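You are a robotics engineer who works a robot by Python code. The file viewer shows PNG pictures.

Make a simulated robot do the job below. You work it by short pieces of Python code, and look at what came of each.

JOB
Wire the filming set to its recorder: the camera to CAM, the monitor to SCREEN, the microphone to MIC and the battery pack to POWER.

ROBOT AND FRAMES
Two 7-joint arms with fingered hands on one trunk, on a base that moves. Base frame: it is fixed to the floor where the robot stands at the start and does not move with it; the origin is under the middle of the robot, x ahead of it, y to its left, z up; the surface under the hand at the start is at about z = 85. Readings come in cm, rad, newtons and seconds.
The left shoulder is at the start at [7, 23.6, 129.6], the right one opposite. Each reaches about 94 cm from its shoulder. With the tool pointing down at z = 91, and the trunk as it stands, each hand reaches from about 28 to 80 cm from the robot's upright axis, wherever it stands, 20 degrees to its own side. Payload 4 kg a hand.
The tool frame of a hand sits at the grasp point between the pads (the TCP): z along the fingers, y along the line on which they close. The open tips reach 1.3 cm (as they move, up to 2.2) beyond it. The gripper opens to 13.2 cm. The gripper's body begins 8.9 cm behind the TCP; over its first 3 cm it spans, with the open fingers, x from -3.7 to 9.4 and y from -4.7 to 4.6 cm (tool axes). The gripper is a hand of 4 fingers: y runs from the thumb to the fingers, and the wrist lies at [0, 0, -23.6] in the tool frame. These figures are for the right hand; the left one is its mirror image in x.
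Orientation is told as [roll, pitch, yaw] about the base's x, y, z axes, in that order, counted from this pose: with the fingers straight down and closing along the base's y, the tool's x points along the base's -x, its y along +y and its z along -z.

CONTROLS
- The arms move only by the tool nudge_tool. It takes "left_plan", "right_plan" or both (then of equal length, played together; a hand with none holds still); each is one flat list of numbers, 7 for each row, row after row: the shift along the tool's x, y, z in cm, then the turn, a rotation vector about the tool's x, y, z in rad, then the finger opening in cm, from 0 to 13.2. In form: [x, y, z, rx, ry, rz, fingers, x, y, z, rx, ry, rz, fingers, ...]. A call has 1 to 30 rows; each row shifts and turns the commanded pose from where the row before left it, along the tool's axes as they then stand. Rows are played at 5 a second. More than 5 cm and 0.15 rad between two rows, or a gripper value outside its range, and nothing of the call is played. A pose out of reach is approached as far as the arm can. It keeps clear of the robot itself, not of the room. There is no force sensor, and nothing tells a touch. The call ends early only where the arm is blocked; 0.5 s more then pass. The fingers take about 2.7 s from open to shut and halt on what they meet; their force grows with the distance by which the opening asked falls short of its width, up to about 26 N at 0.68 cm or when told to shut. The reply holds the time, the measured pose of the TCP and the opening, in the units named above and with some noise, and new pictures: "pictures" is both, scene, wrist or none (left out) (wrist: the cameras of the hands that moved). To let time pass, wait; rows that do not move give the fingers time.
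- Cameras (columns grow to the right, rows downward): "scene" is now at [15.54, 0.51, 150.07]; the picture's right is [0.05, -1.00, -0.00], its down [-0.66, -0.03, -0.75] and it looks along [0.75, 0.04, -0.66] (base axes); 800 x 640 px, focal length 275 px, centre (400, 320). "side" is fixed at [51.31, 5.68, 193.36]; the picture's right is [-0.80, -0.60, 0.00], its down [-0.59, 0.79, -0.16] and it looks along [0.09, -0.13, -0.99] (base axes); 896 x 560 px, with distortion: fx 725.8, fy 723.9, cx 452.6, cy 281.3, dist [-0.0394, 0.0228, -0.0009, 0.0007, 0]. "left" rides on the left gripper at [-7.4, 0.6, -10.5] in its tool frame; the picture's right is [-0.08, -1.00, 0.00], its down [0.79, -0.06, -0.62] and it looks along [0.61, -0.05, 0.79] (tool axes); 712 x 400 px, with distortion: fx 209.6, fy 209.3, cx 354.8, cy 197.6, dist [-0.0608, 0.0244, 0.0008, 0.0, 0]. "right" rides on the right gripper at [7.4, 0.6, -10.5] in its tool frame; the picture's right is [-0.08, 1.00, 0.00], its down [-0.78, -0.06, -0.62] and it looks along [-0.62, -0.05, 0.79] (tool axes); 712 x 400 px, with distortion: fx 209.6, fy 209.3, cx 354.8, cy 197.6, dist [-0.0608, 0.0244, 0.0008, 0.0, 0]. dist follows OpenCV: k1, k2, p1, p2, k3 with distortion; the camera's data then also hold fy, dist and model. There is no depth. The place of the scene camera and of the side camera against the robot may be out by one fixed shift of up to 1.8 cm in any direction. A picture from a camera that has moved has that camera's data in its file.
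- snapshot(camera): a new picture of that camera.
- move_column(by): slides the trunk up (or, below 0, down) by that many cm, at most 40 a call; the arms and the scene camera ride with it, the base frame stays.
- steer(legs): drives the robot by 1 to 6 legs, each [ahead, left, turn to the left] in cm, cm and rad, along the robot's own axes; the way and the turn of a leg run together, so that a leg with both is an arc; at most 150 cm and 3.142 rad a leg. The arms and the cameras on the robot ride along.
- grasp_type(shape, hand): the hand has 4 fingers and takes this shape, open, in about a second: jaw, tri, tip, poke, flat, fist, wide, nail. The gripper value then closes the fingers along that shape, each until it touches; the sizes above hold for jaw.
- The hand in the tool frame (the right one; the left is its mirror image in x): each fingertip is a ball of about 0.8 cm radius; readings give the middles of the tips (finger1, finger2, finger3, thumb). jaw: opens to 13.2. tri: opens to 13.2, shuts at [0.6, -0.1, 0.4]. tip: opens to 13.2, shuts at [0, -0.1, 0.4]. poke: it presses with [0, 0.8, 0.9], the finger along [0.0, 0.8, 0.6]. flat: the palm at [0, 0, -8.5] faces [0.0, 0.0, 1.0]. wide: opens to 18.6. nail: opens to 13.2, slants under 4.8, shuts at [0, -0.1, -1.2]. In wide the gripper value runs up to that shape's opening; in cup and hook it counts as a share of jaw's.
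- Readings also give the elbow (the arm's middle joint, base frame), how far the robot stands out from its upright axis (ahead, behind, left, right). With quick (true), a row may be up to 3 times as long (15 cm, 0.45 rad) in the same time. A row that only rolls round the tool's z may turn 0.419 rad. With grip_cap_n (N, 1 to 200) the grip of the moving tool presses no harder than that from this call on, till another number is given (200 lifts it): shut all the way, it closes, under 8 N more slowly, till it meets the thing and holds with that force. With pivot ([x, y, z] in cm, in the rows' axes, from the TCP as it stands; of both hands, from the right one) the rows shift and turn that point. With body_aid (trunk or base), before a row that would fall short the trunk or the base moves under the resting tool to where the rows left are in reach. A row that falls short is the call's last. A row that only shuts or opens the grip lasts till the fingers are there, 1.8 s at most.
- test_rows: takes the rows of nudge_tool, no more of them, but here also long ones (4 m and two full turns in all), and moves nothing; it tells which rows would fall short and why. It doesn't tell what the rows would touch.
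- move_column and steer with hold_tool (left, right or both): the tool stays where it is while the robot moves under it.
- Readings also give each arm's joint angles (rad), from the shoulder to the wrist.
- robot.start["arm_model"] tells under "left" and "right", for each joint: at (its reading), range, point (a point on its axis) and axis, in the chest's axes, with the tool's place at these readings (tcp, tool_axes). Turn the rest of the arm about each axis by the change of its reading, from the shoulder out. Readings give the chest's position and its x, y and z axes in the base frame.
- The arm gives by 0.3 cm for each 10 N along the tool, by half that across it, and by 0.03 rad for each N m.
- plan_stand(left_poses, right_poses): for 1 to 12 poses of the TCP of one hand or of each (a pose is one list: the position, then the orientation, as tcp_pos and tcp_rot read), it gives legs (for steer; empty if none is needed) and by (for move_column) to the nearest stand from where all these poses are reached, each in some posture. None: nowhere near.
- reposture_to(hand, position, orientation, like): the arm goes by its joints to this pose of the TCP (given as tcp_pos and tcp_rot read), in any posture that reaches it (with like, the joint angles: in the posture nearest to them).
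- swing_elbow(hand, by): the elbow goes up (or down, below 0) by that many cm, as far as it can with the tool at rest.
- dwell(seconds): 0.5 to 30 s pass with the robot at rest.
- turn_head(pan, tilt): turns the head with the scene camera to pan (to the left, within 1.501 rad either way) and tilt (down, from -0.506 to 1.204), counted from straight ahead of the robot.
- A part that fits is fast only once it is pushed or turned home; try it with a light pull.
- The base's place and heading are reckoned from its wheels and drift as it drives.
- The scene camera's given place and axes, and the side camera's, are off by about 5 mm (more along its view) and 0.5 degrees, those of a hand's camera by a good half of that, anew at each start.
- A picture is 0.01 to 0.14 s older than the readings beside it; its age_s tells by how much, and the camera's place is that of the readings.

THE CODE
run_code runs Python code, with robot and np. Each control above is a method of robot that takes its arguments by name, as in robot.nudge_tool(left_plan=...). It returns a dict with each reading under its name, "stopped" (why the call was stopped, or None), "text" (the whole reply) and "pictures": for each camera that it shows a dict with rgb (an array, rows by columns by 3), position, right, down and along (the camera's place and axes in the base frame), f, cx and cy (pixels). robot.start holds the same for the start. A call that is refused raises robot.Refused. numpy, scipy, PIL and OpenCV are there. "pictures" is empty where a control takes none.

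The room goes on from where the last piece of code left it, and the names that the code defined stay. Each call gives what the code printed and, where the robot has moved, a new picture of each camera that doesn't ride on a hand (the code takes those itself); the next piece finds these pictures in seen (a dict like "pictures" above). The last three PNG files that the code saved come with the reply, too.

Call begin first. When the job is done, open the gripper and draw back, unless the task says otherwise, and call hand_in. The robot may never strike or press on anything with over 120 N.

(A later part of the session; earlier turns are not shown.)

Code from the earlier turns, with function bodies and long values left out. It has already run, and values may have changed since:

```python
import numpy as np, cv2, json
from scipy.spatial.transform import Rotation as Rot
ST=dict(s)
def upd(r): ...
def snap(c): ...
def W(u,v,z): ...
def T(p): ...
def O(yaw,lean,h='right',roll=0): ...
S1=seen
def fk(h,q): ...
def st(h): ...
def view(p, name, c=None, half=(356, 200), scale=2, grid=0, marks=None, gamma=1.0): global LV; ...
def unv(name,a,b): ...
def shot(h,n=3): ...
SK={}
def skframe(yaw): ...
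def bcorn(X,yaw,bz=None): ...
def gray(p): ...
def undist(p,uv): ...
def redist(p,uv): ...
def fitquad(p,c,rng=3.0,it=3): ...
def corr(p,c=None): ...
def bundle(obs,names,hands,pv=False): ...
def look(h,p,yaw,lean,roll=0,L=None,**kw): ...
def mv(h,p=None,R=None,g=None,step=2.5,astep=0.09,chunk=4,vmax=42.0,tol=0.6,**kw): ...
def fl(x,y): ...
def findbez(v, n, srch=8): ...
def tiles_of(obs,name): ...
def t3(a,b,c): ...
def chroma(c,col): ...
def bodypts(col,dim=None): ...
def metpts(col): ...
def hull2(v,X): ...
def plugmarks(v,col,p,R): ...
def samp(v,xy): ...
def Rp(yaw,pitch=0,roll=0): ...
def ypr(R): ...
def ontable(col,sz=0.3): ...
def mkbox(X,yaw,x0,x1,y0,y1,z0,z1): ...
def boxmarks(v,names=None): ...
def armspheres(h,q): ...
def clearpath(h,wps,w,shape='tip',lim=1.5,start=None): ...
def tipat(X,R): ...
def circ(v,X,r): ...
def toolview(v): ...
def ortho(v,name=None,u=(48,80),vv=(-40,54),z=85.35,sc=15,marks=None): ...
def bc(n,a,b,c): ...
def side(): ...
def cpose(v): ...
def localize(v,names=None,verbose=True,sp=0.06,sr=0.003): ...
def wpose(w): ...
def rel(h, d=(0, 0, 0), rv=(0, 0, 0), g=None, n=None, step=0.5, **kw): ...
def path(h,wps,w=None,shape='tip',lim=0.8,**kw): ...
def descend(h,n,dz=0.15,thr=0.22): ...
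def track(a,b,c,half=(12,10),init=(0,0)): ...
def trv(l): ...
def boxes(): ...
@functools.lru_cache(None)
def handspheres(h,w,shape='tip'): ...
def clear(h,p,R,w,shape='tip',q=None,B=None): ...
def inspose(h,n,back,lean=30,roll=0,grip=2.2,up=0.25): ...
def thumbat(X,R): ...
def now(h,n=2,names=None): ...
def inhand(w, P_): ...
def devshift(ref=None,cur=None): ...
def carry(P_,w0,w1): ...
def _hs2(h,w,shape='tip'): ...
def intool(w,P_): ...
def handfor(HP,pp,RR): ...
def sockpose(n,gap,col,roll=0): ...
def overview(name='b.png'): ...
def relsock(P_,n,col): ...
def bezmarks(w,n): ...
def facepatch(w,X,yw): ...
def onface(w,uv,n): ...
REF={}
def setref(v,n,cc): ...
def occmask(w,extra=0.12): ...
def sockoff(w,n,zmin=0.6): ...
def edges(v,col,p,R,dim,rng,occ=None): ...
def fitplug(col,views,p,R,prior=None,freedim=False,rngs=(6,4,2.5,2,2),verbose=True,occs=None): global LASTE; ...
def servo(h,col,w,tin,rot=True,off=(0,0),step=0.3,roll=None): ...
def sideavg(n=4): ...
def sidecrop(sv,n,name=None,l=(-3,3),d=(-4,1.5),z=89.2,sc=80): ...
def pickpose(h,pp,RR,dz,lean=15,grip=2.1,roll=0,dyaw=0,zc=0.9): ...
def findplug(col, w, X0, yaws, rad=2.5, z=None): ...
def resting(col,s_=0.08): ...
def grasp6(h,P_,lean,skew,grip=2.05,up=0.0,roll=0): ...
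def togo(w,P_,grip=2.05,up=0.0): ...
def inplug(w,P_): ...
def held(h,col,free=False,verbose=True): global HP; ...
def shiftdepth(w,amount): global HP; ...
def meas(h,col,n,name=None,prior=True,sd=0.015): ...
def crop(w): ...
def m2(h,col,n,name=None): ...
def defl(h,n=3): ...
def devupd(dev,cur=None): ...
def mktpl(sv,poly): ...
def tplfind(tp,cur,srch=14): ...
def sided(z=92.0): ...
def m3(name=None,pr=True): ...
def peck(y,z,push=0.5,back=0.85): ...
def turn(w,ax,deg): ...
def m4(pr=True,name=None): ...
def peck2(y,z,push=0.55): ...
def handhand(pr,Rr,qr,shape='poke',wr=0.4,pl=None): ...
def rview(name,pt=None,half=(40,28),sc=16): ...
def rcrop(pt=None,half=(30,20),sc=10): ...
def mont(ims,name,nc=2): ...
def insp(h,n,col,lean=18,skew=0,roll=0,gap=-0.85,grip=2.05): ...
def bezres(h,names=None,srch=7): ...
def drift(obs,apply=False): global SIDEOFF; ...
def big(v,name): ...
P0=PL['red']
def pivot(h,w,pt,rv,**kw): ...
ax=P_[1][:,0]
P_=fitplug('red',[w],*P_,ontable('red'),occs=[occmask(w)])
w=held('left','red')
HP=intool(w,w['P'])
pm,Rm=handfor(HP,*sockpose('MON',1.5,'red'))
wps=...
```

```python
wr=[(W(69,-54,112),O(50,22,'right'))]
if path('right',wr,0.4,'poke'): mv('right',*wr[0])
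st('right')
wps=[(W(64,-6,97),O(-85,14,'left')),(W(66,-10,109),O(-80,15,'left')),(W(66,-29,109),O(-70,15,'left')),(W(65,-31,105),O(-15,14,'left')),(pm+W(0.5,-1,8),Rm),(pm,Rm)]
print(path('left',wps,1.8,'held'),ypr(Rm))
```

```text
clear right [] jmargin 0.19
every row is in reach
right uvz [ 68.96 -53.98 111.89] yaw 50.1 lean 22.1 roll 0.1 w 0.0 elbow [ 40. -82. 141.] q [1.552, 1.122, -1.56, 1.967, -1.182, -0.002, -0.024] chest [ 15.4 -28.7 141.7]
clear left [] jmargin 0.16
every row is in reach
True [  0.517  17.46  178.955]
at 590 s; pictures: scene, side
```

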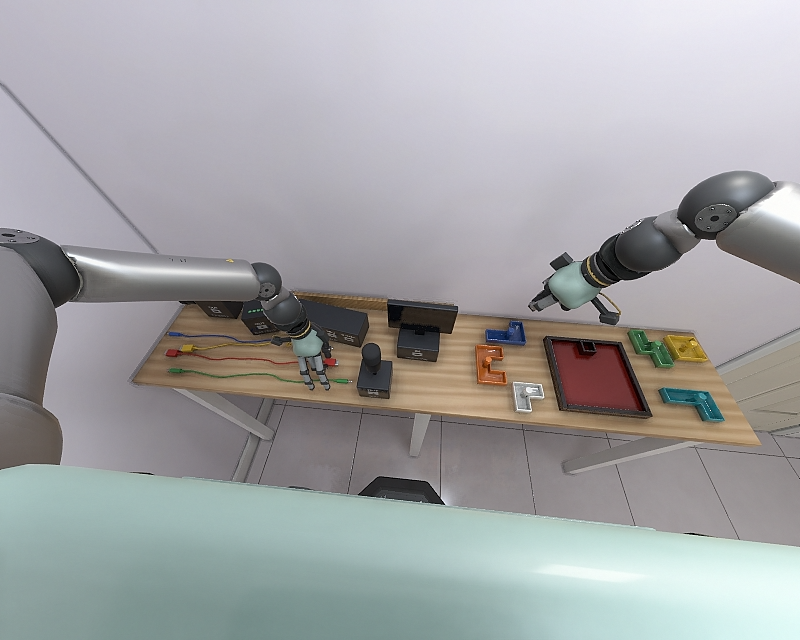

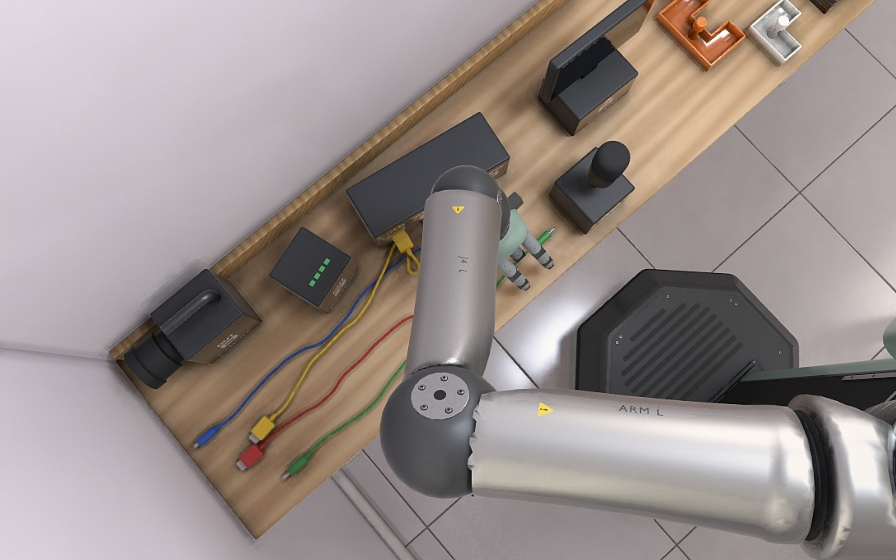

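```python
for p,R in wps[:2]: mv('left',p,R,step=1.2)
st('left');overview('a0.png')
```

```text
left uvz [ 66.13 -10.01 109.08] yaw -80.2 lean 15.1 roll -0.1 w 1.7 elbow [ 46.  19. 145.] q [1.772, 0.862, -1.895, 1.922, -1.114, 0.152, -0.332] chest [ 15.5 -28.8 141.2]
at 596 s; pictures: scene, side, a0.png
```

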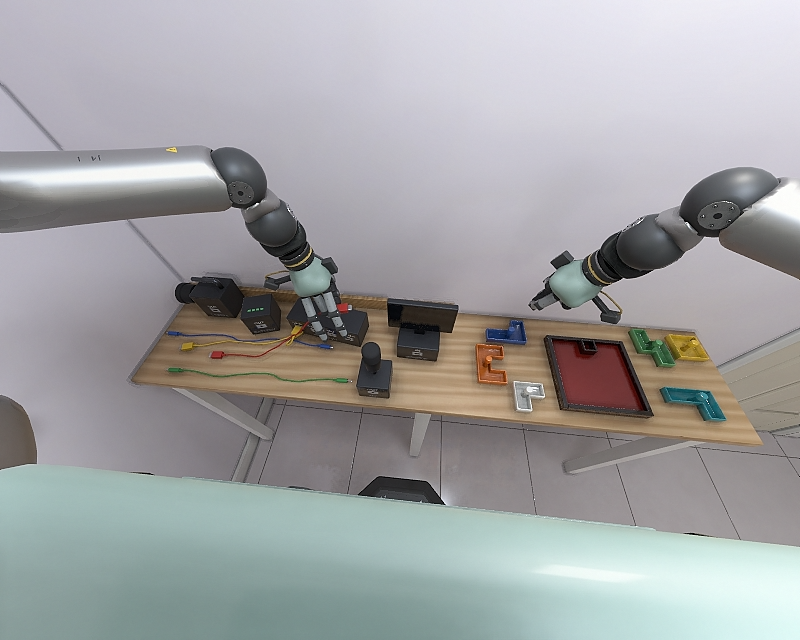

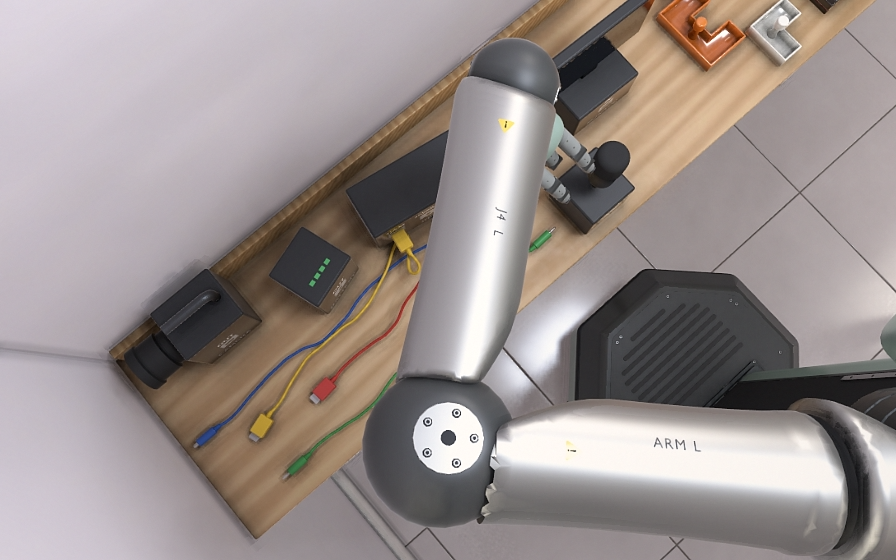

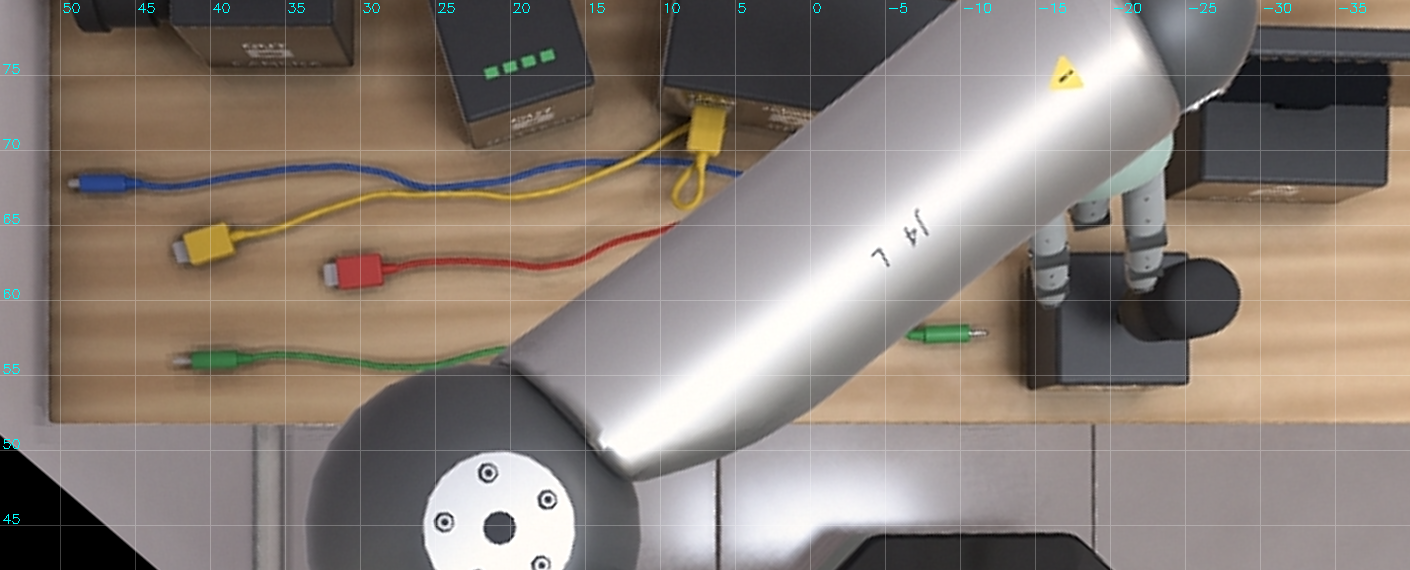

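```python
for p,R in wps[2:4]: mv('left',p,R,step=1.2)
st('left');overview('a0.png');big(shot('left',1),'a1.png')
```

```text
left uvz [ 64.91 -30.88 104.99] yaw -15.1 lean 14.0 roll -0.1 w 1.7 elbow [ 57.  -2. 144.] q [1.662, 0.178, -1.855, 1.805, -1.234, -0.216, 1.342] chest [ 15.4 -28.9 141.4]
at 606 s; pictures: scene, side, a0.png, a1.png
```

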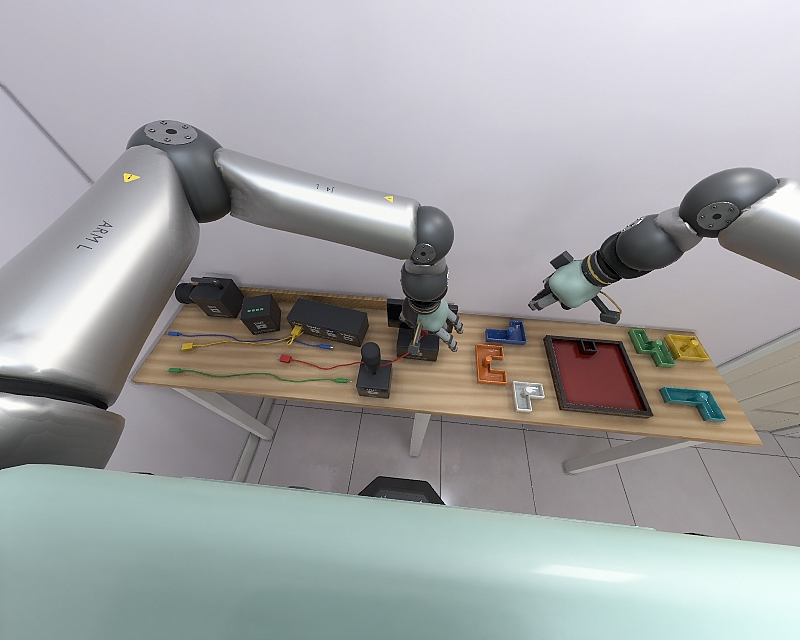

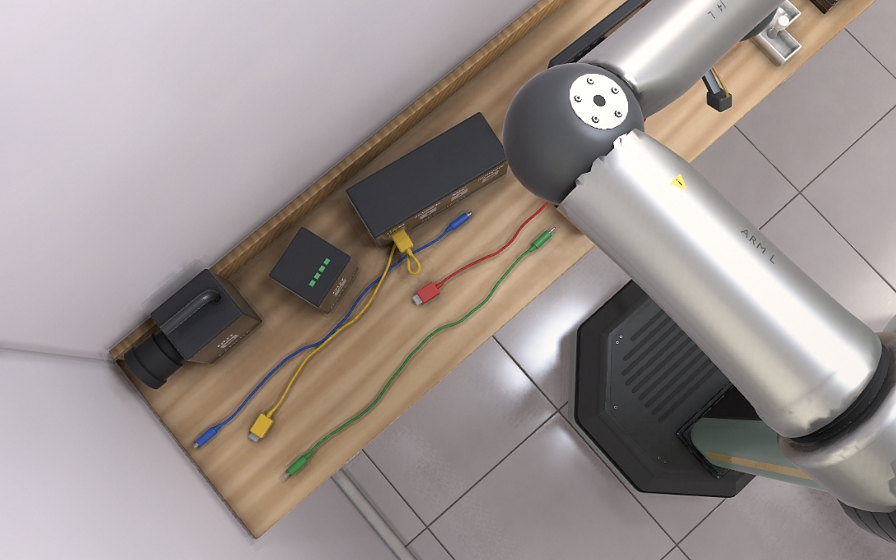

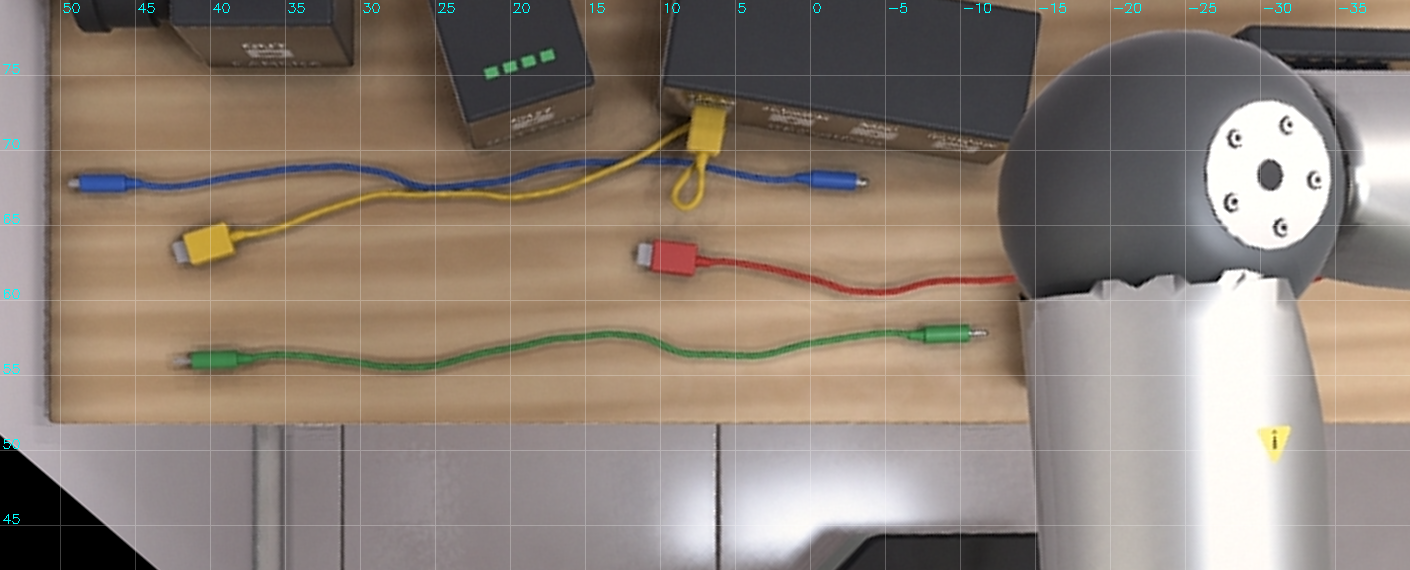

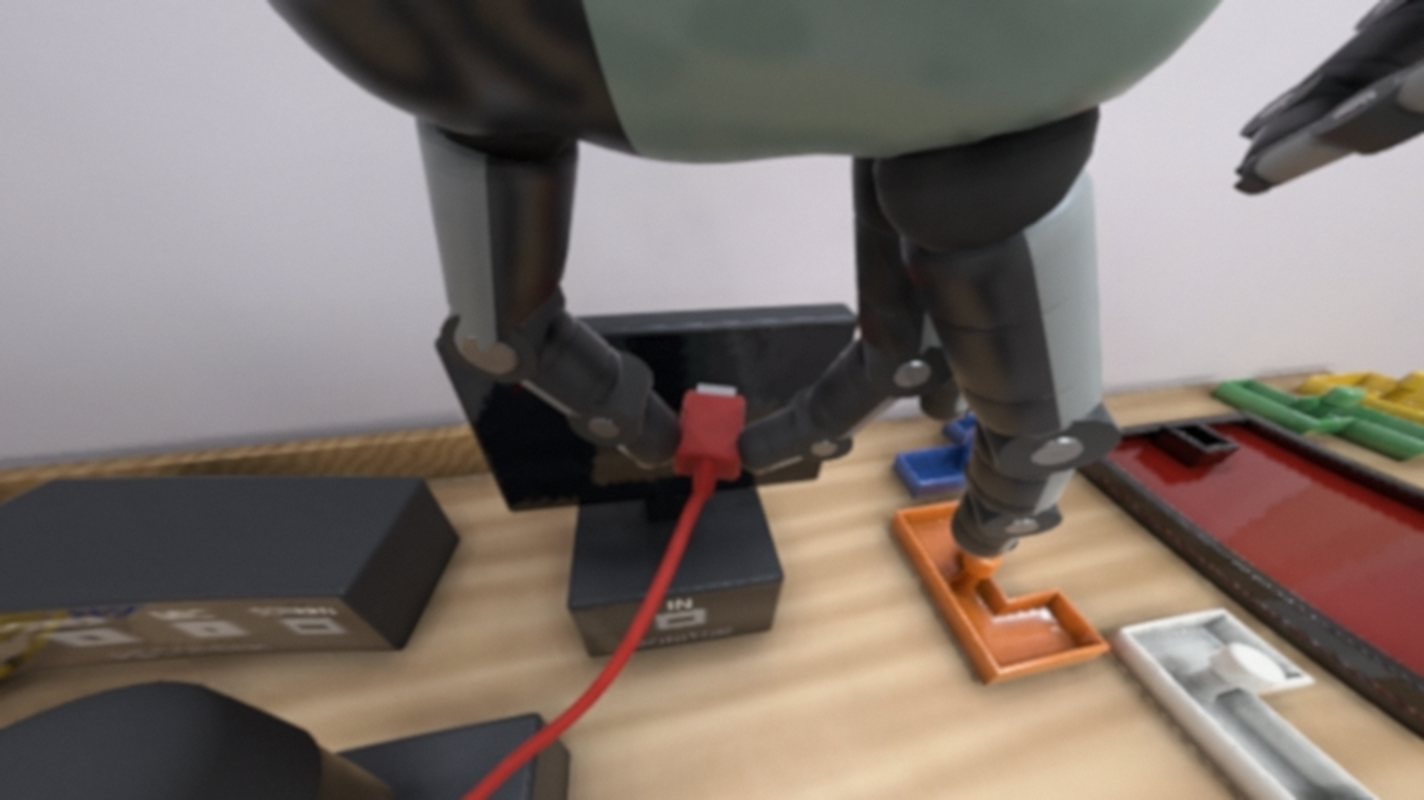

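```python
w=held('left','red');view(w,'a0.png',(356,190),(70,45),9,20,marks=w['mk']);HP=intool(w,w['P'])
pm,Rm=handfor(HP,*sockpose('MON',1.5,'red'));print(T(pm),ypr(Rm))
wps=[(pm+W(1.5,-1,8),Rm),(pm+W(0,0,0.5),Rm)]
if path('left',wps,1.8,'held'):
    for p,R in wps: mv('left',p,R,step=1.2)
w=held('left','red');view(w,'a1.png',(356,195),(70,45),9,20,marks=w['mk']);big(w,'a2.png');print([k for k in REF])
```

```text
loc ['MON'] [-0.   -0.02 -0.04] [ 0.13  0.01 -0.03] rms 0.32
tcp(map) [ 64.91 -30.93 104.94] read [ 64.92 -30.91 104.99] w 1.7
moved [-0.04  0.01  0.1 ] [1.  2.9 0.6] plug [ 66.94 -31.26 104.37] [-15.5  -0.7   1.6] thumb, finger in plug frame [-1.98  1.54  0.19] [-1.94 -1.89  0.18]
[ 62.344 -29.669  89.454] [ -0.354  14.539 178.41 ]
clear left [] jmargin 0.25
every row is in reach
loc ['SCREEN'] [ 0.03 -0.01 -0.01] [ 0.07  0.12 -0.09] rms 0.15
tcp(map) [ 62.41 -29.55  90.  ] read [ 62.23 -29.65  90.09] w 1.7
moved [-0.   -0.   -0.04] [-0.7 -2.3 -0. ] plug [ 64.46 -29.38  89.41] [-1.7 -2.2  0.2] thumb, finger in plug frame [-2.    1.52  0.16] [-1.93 -1.91  0.15]
[('CAM', 'left'), ('POWER', 'left'), ('MIC', 'left'), ('SCREEN', 'left'), ('BAT', 'left'), ('CAMERA', 'left'), ('CAM', 'right'), ('POWER', 'right'), ('MIC', 'right'), ('SCREEN', 'right'), ('BAT', 'right'), ('CAMERA', 'right'), ('MON', 'right'), ('MICD', 'right')]
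at 611 s; pictures: scene, side, a0.png, a1.png, a2.png
```

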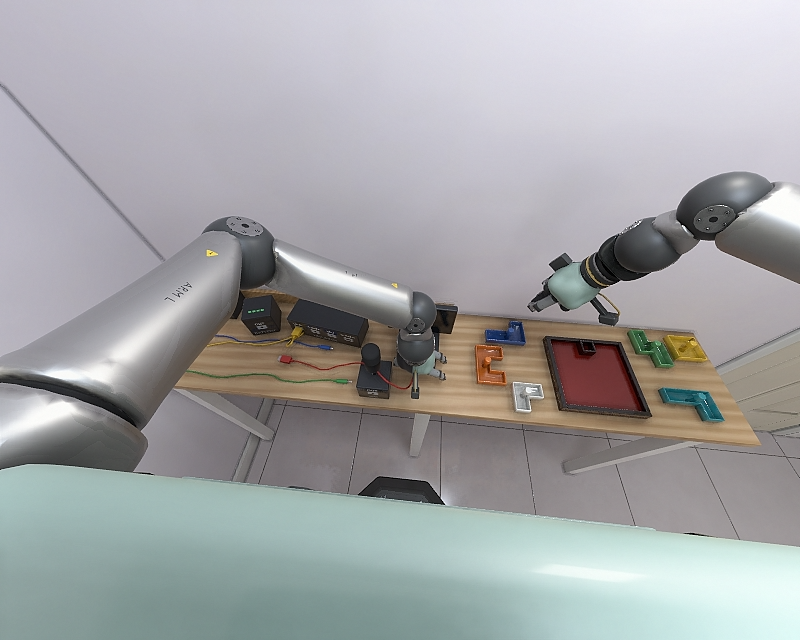

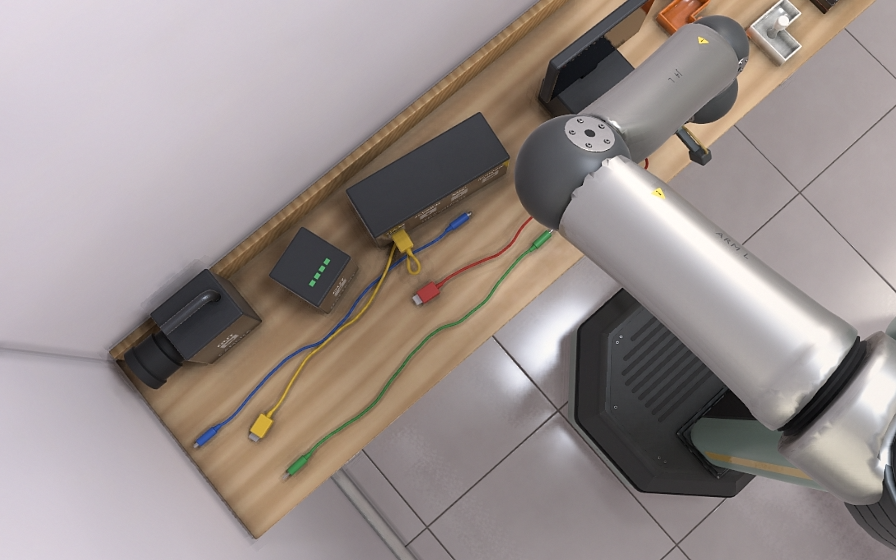

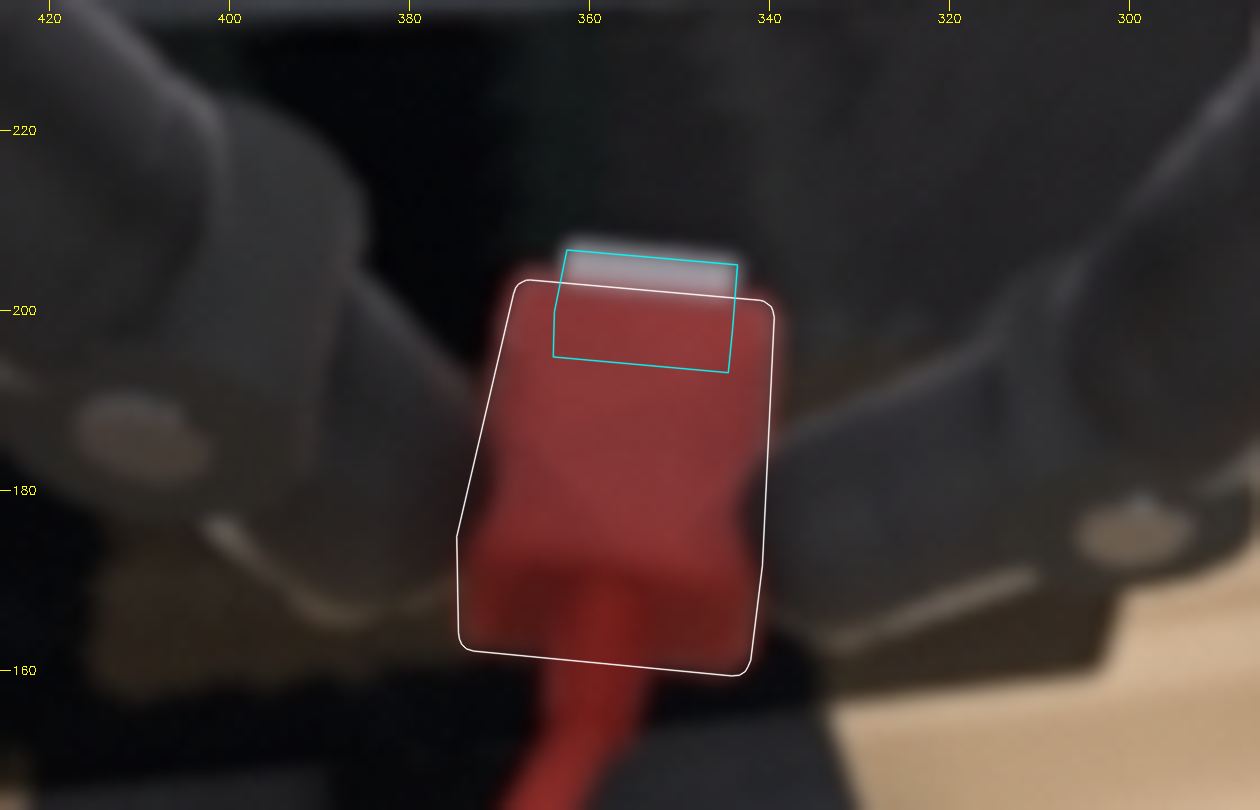

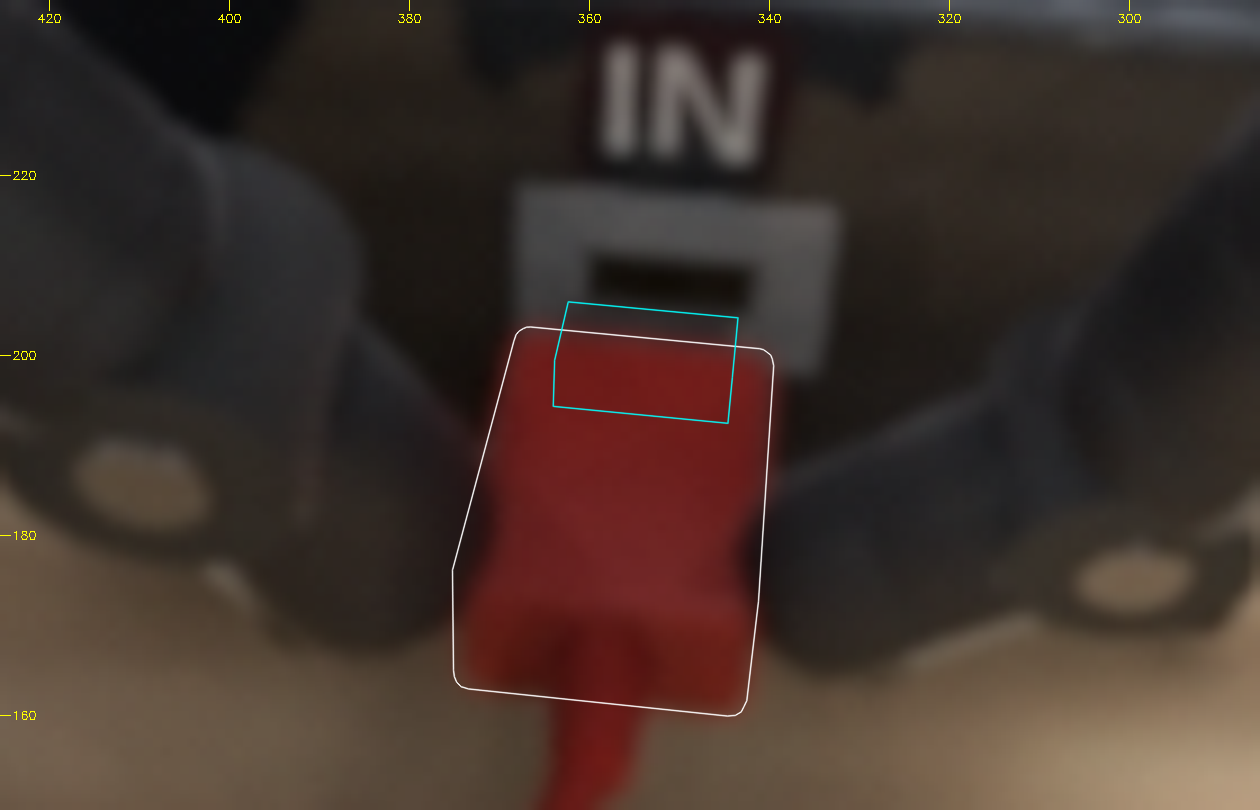

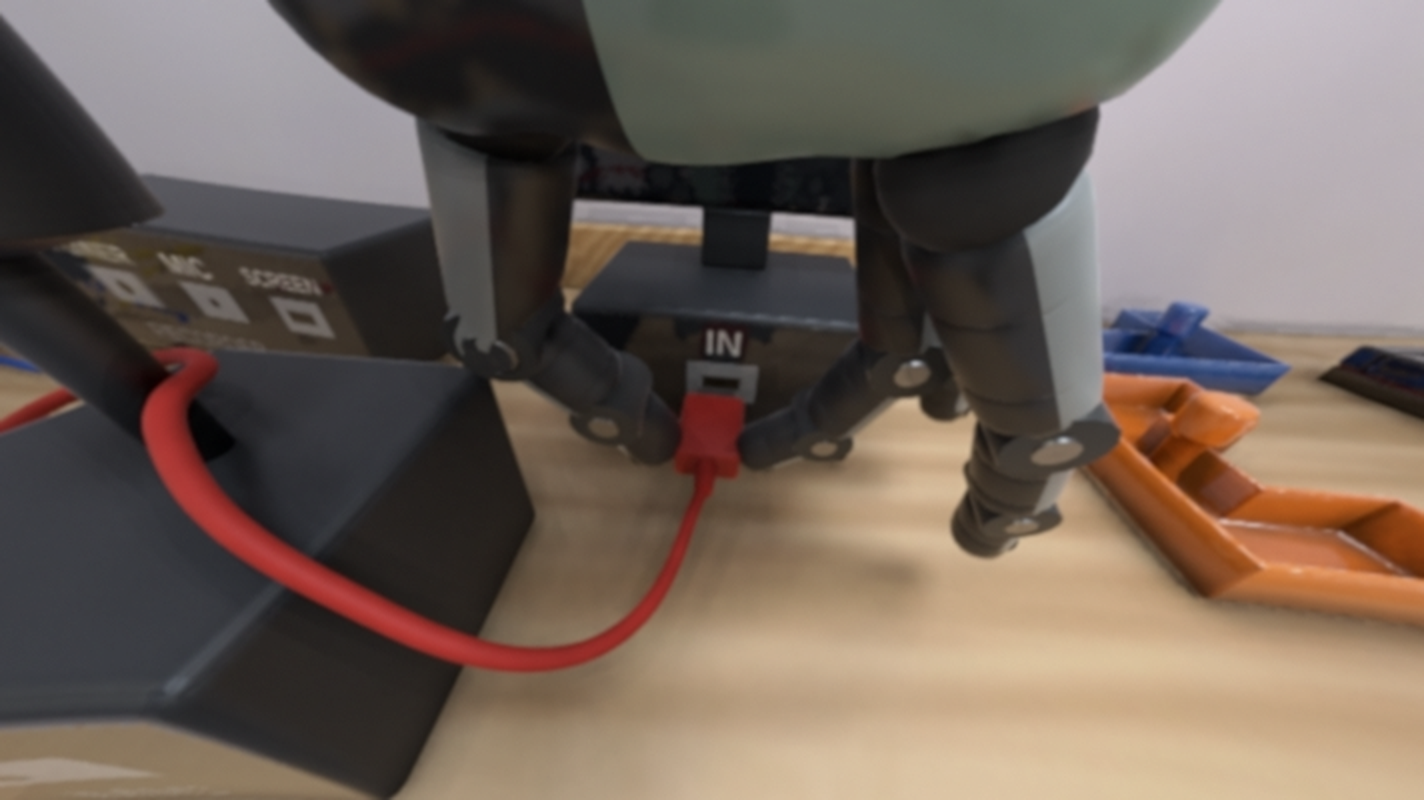

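```python
HP=intool(w,w['P'])
w=meas('left','red','MON')
for tin in (-0.9,-0.45,-0.4):
    servo('left','red',w,tin,off=(0,-0.03));w=meas('left','red','MON','a0.png')
```

```text
tip [-1.4   0.08  0.44] ypr [-0.7 -2.   0.1] | off [-0.02  0.06] q 0.95 | in hand [ 0. -0.  0.] [ 0.   0.1 -0.1] | tcp in -4.30 w 1.7
tip [-0.99  0.   -0.12] ypr [ 0.3 -1.3 -0.1] | off [0.07 0.04] q 0.95 | in hand [-0.01  0.   -0.02] [ 0.  -0.7 -0. ] | tcp in -3.88 w 1.7
tip [-0.52  0.    0.05] ypr [ 0.9  1.3 -0.2] | off [-0.04  0.01] q 0.94 | in hand [0.01 0.02 0.01] [ 0.8  0.5 -0.1] | tcp in -3.44 w 1.7
tip [-0.41 -0.1   0.18] ypr [-0.8  2.8  0. ] | off [-0.05  0.01] q 0.94 | in hand [ 0.06 -0.02  0.09] [0.2 3.  0.2] | tcp in -3.39 w 1.7
at 616 s; pictures: scene, side, a0.png
```

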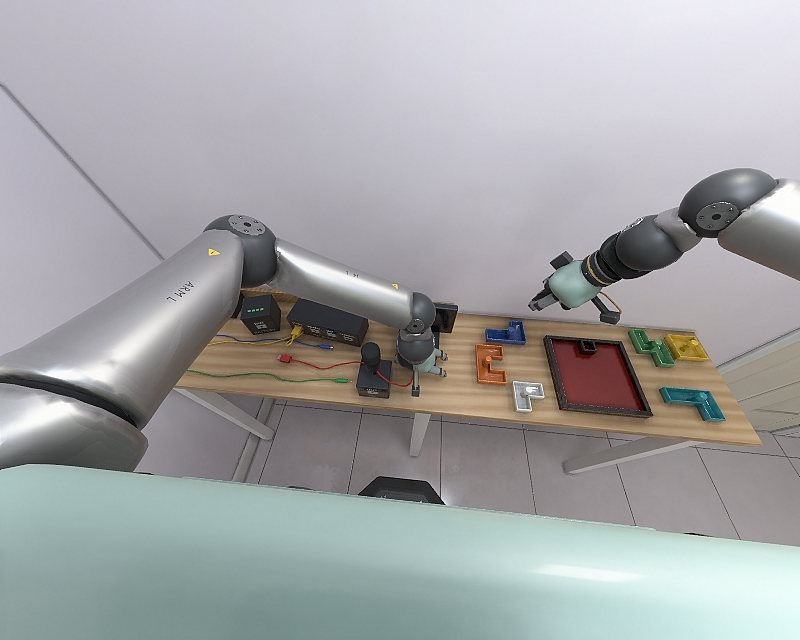

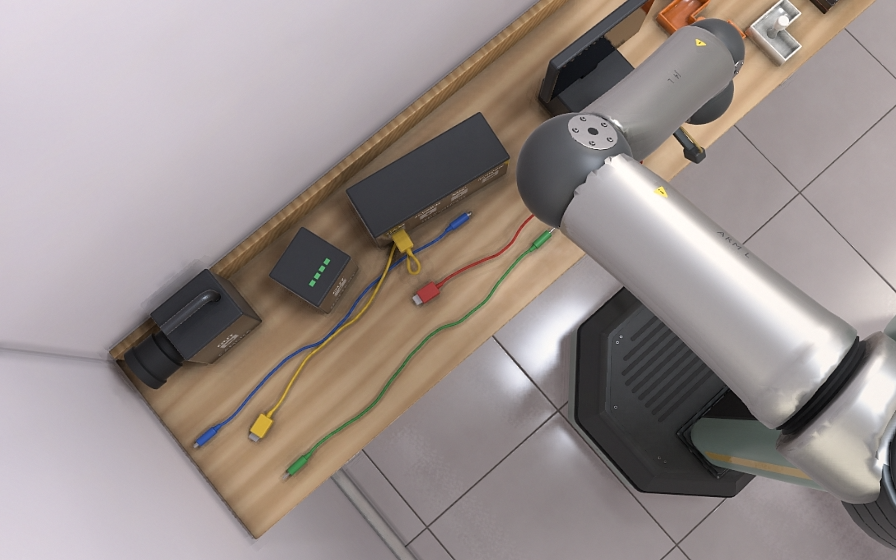

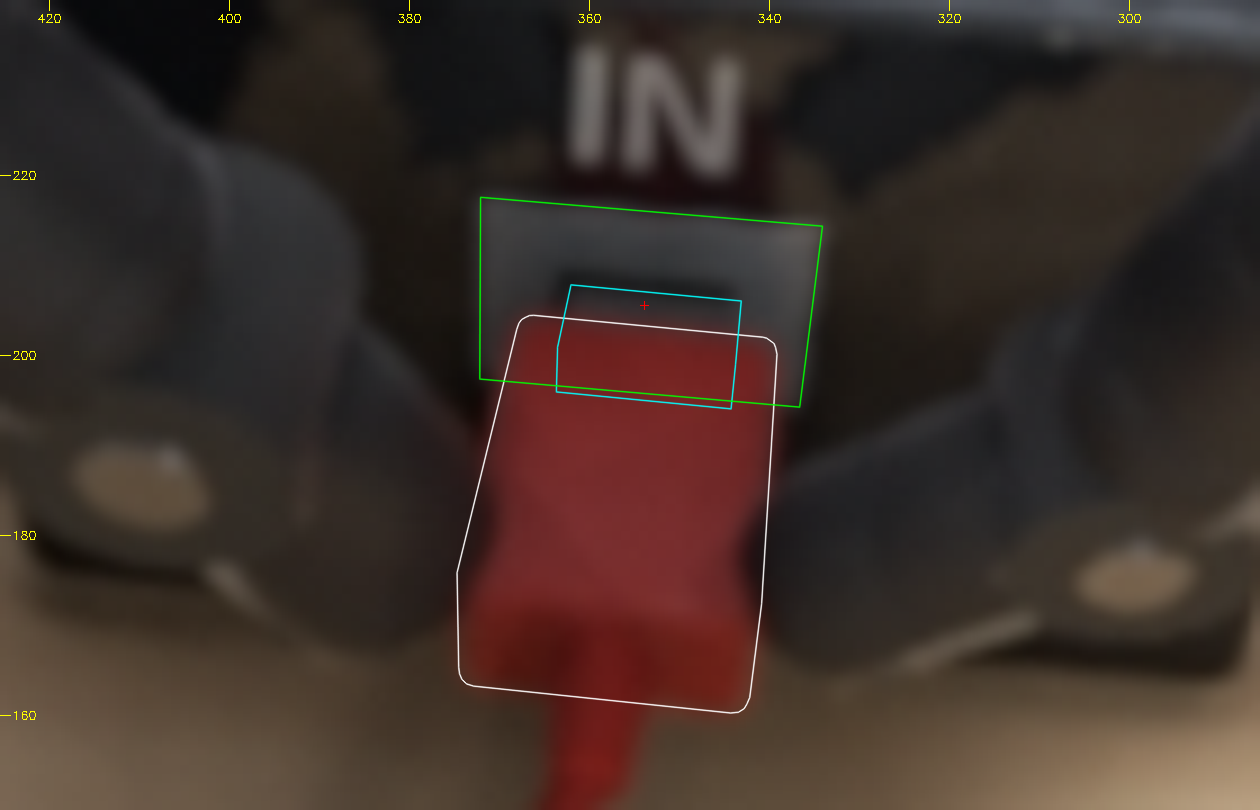

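```python
rel('left',w['Rs']@np.array([-0.35,0.05,0.15]));w=meas('left','red','MON');shiftdepth(w,0.42);w=meas('left','red','MON')
servo('left','red',w,-0.3,off=(0,0));w=meas('left','red','MON')
Rs=w['Rs'];X=SK['MON'][0]
def mshift(pts=((548,64),(541,97)),ref=None):
    c=snap('side');return [(track(ref or S1['side'],c,p,(7,7))*.145).round(2).tolist() for p in pts]
servo('left','red',w,0.1,rot=False,off=(0,0));w=meas('left','red','MON')
for i in range(3):
    rel('left',Rs[:,0]*0.2);w=meas('left','red','MON','a0.png');print('s %.2f'%(w['d'][0]+w['d'][2]/0.72),mshift())
```

```text
tip [-0.78  0.1   0.21] ypr [-0.2  0.6 -0.5] | off [-0.03  0.03] q 0.95 | in hand [0.02 0.02 0.02] [ 0.8  0.9 -0.4] | tcp in -3.71 w 1.7
tip [-0.39  0.11 -0.04] ypr [-0.3  3.3 -0.1] | off [-0.03  0.03] q 0.95 | in hand [-0.   -0.01  0.01] [ 0.7  3.6 -0.1] | tcp in -3.73 w 1.7
tip [-0.33 -0.03 -0.01] ypr [ 0.2 -0.2  0.3] | off [-0.1  -0.03] q 0.94 | in hand [-0.01 -0.01  0.01] [0.7 3.6 0.3] | tcp in -3.62 w 1.7
tip [-0.02  0.01  0.04] ypr [ 0.7 -0.2  0.8] | off [0.09 0.  ] q 0.95 | in hand [-0.01 -0.    0.01] [1.2 3.6 0.8] | tcp in -3.30 w 1.7
tip [ 0.09 -0.01  0.  ] ypr [0.4 0.8 1. ] | off [0.12 0.02] q 0.95 | in hand [ 0.01 -0.03  0.03] [1.  4.6 0.9] | tcp in -3.22 w 1.72
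s 0.09 [[0.0, -0.0], [0.01, 0.04]]
tip [ 0.32  0.   -0.13] ypr [0.8 0.9 0.8] | off [0.03 0.1 ] q 0.94 | in hand [ 0.02 -0.02  0.04] [1.3 4.8 0.7] | tcp in -2.99 w 1.72
s 0.13 [[0.0, -0.0], [0.01, 0.04]]
tip [ 0.39  0.01 -0.13] ypr [0.8 0.6 1.2] | off [-0.08  0.03] q 0.95 | in hand [-0.01 -0.01  0.01] [1.3 4.5 1.1] | tcp in -2.89 w 1.72
s 0.22 [[0.0, -0.01], [0.01, 0.04]]
at 622 s; pictures: scene, side, a0.png
```

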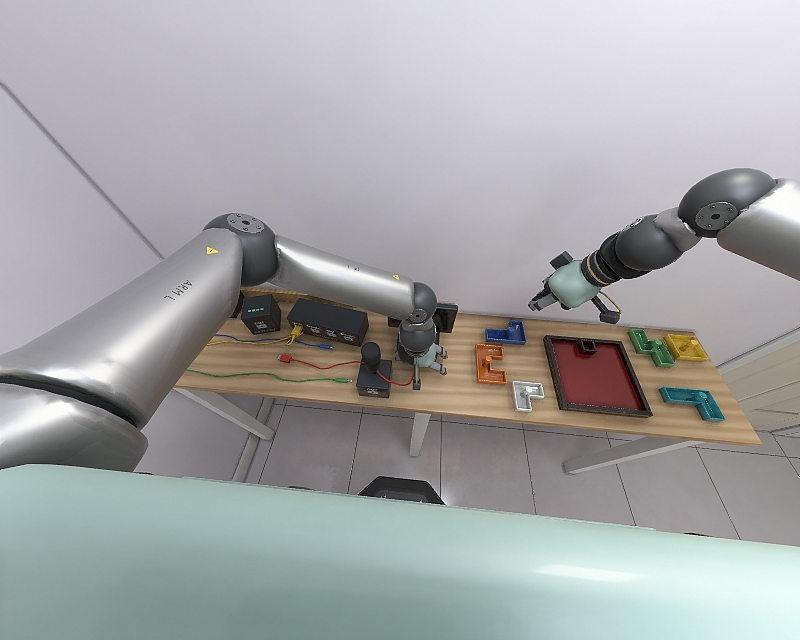

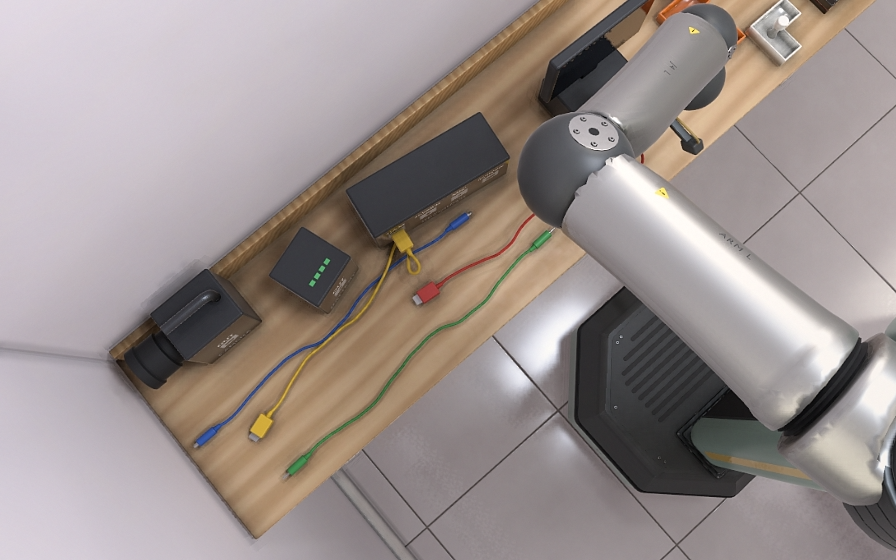

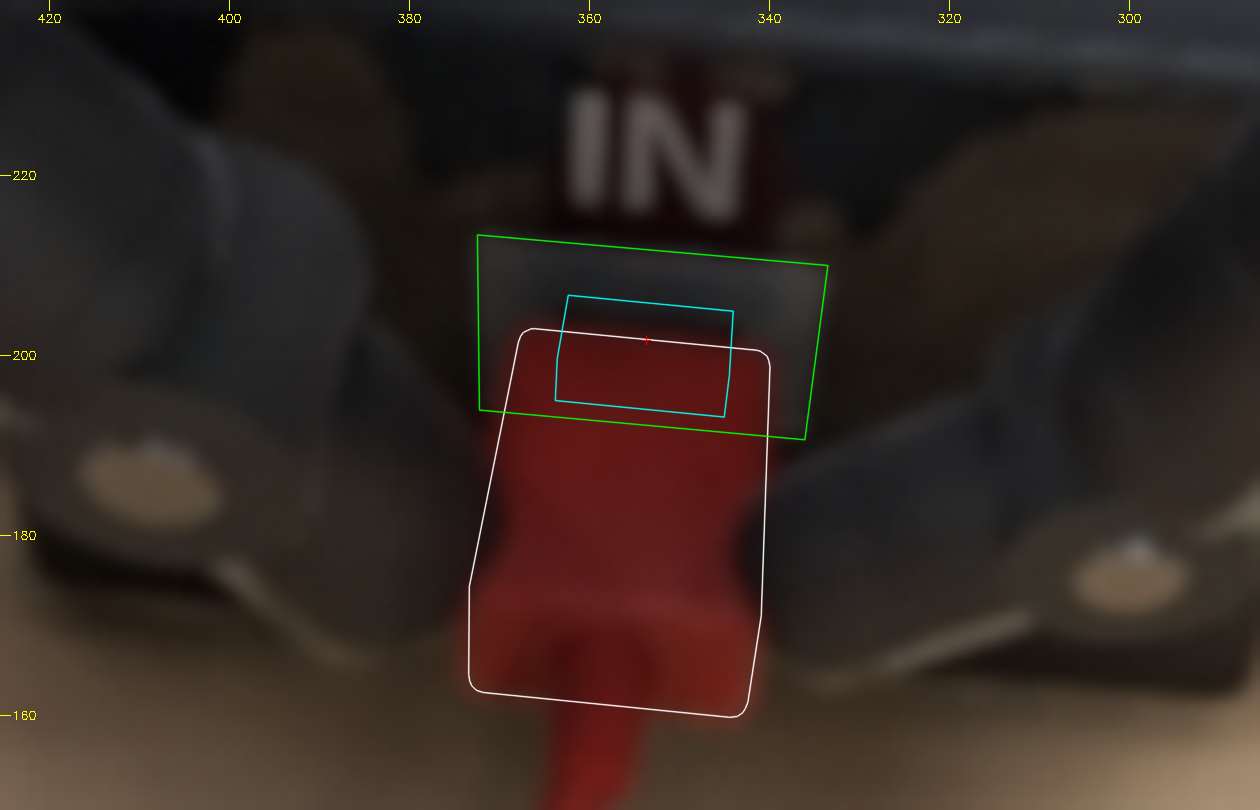

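```python
for i in range(5):
    rel('left',Rs[:,0]*0.2,grip_cap_n=24);w=meas('left','red','MON','a0.png');s=w['d'][0]+w['d'][2]/0.72;m=mshift();print('s %.2f'%s,m)
    if s>0.7 or np.abs(m).max()>0.12: break
```

```text
tip [ 0.47 -0.   -0.11] ypr [0.4 0.4 1. ] | off [-0.02  0.09] q 0.94 | in hand [-0.02 -0.02 -0.  ] [1.1 4.3 1. ] | tcp in -2.81 w 1.75
s 0.31 [[0.0, -0.01], [0.0, 0.03]]
tip [ 0.42 -0.01 -0.03] ypr [ 0.3 -0.1  1.1] | off [-0.14 -0.12] q 0.94 | in hand [-0.03 -0.01 -0.02] [1.1 4.  1. ] | tcp in -2.84 w 1.75
s 0.38 [[0.0, -0.01], [0.01, 0.03]]
tip [ 0.96 -0.   -0.16] ypr [ 0.5 -0.3  1.1] | off [0.03 0.05] q 0.93 | in hand [-0.04 -0.03 -0.03] [1.1 3.6 0.9] | tcp in -2.29 w 1.75
s 0.74 [[0.0, -0.02], [0.01, 0.03]]
at 626 s; pictures: scene, side, a0.png
```

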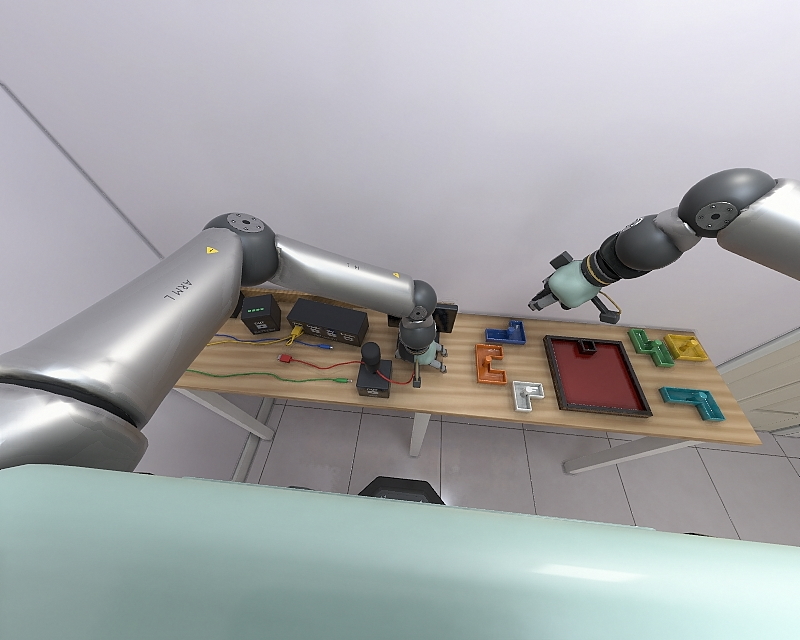

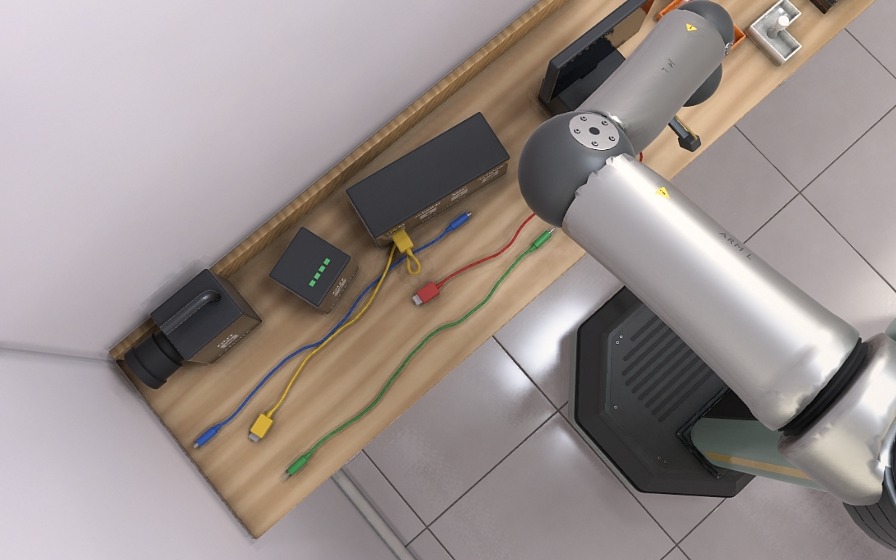

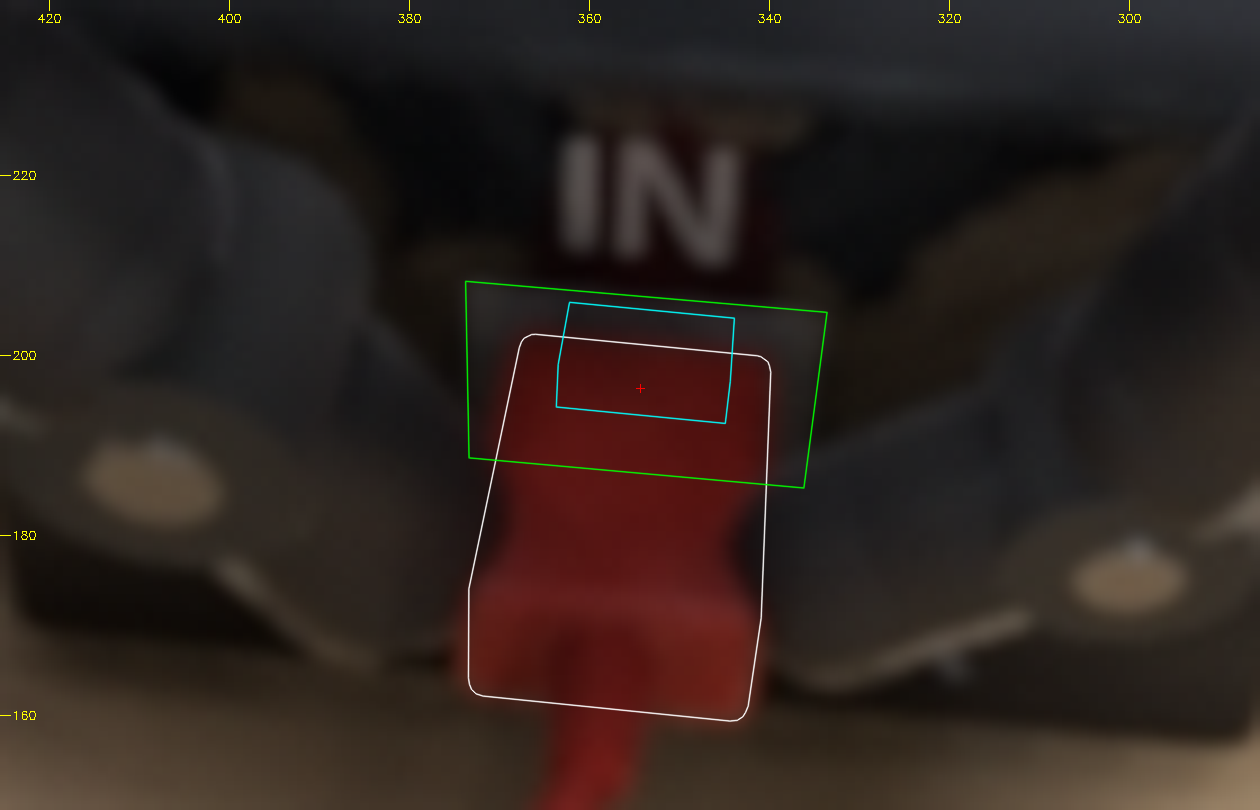

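```python
def S(w,t=0.72): return w['d'][0]+w['d'][2]/t
rel('left',Rs[:,0]*0.25);w=meas('left','red','MON');print('s %.2f'%S(w),mshift())
rel('left',-Rs[:,0]*0.55);w=meas('left','red','MON');print('s %.2f'%S(w))
rel('left',(0,0,0),grip_cap_n=3,n=3)
for i in range(3):
    rel('left',-Rs[:,0]*0.25);w=meas('left','red','MON','a0.png');print('s %.2f'%S(w))
```

```text
tip [ 0.88 -0.01 -0.09] ypr [ 0.3 -0.4  0.9] | off [-0.03 -0.01] q 0.93 | in hand [-0.04 -0.03 -0.03] [1.1 3.7 0.8] | tcp in -2.37 w 1.76
s 0.75 [[0.01, -0.02], [0.01, 0.03]]
tip [ 0.93 -0.01 -0.14] ypr [-0.  -0.5  0.9] | off [-0.05  0.07] q 0.93 | in hand [-0.03 -0.04 -0.02] [0.6 3.3 0.9] | tcp in -2.33 w 1.76
s 0.74
tip [ 0.89  0.   -0.11] ypr [-0.3  0.6  0.8] | off [-0.11  0.07] q 0.94 | in hand [ 0.   -0.    0.02] [0.2 4.2 0.7] | tcp in -2.41 w 1.91
s 0.74
tip [0.71 0.   0.02] ypr [0.  0.3 0.9] | off [-0.03 -0.07] q 0.93 | in hand [ 0.02 -0.    0.04] [0.5 3.9 0.8] | tcp in -2.60 w 1.91
s 0.74
tip [ 0.59 -0.02  0.1 ] ypr [-0.4 -0.6  0.8] | off [-0.03  0.  ] q 0.94 | in hand [ 0.14 -0.05  0.19] [-0.1  2.9  0.7] | tcp in -2.85 w 1.92
s 0.73
at 632 s; pictures: scene, side, a0.png
```

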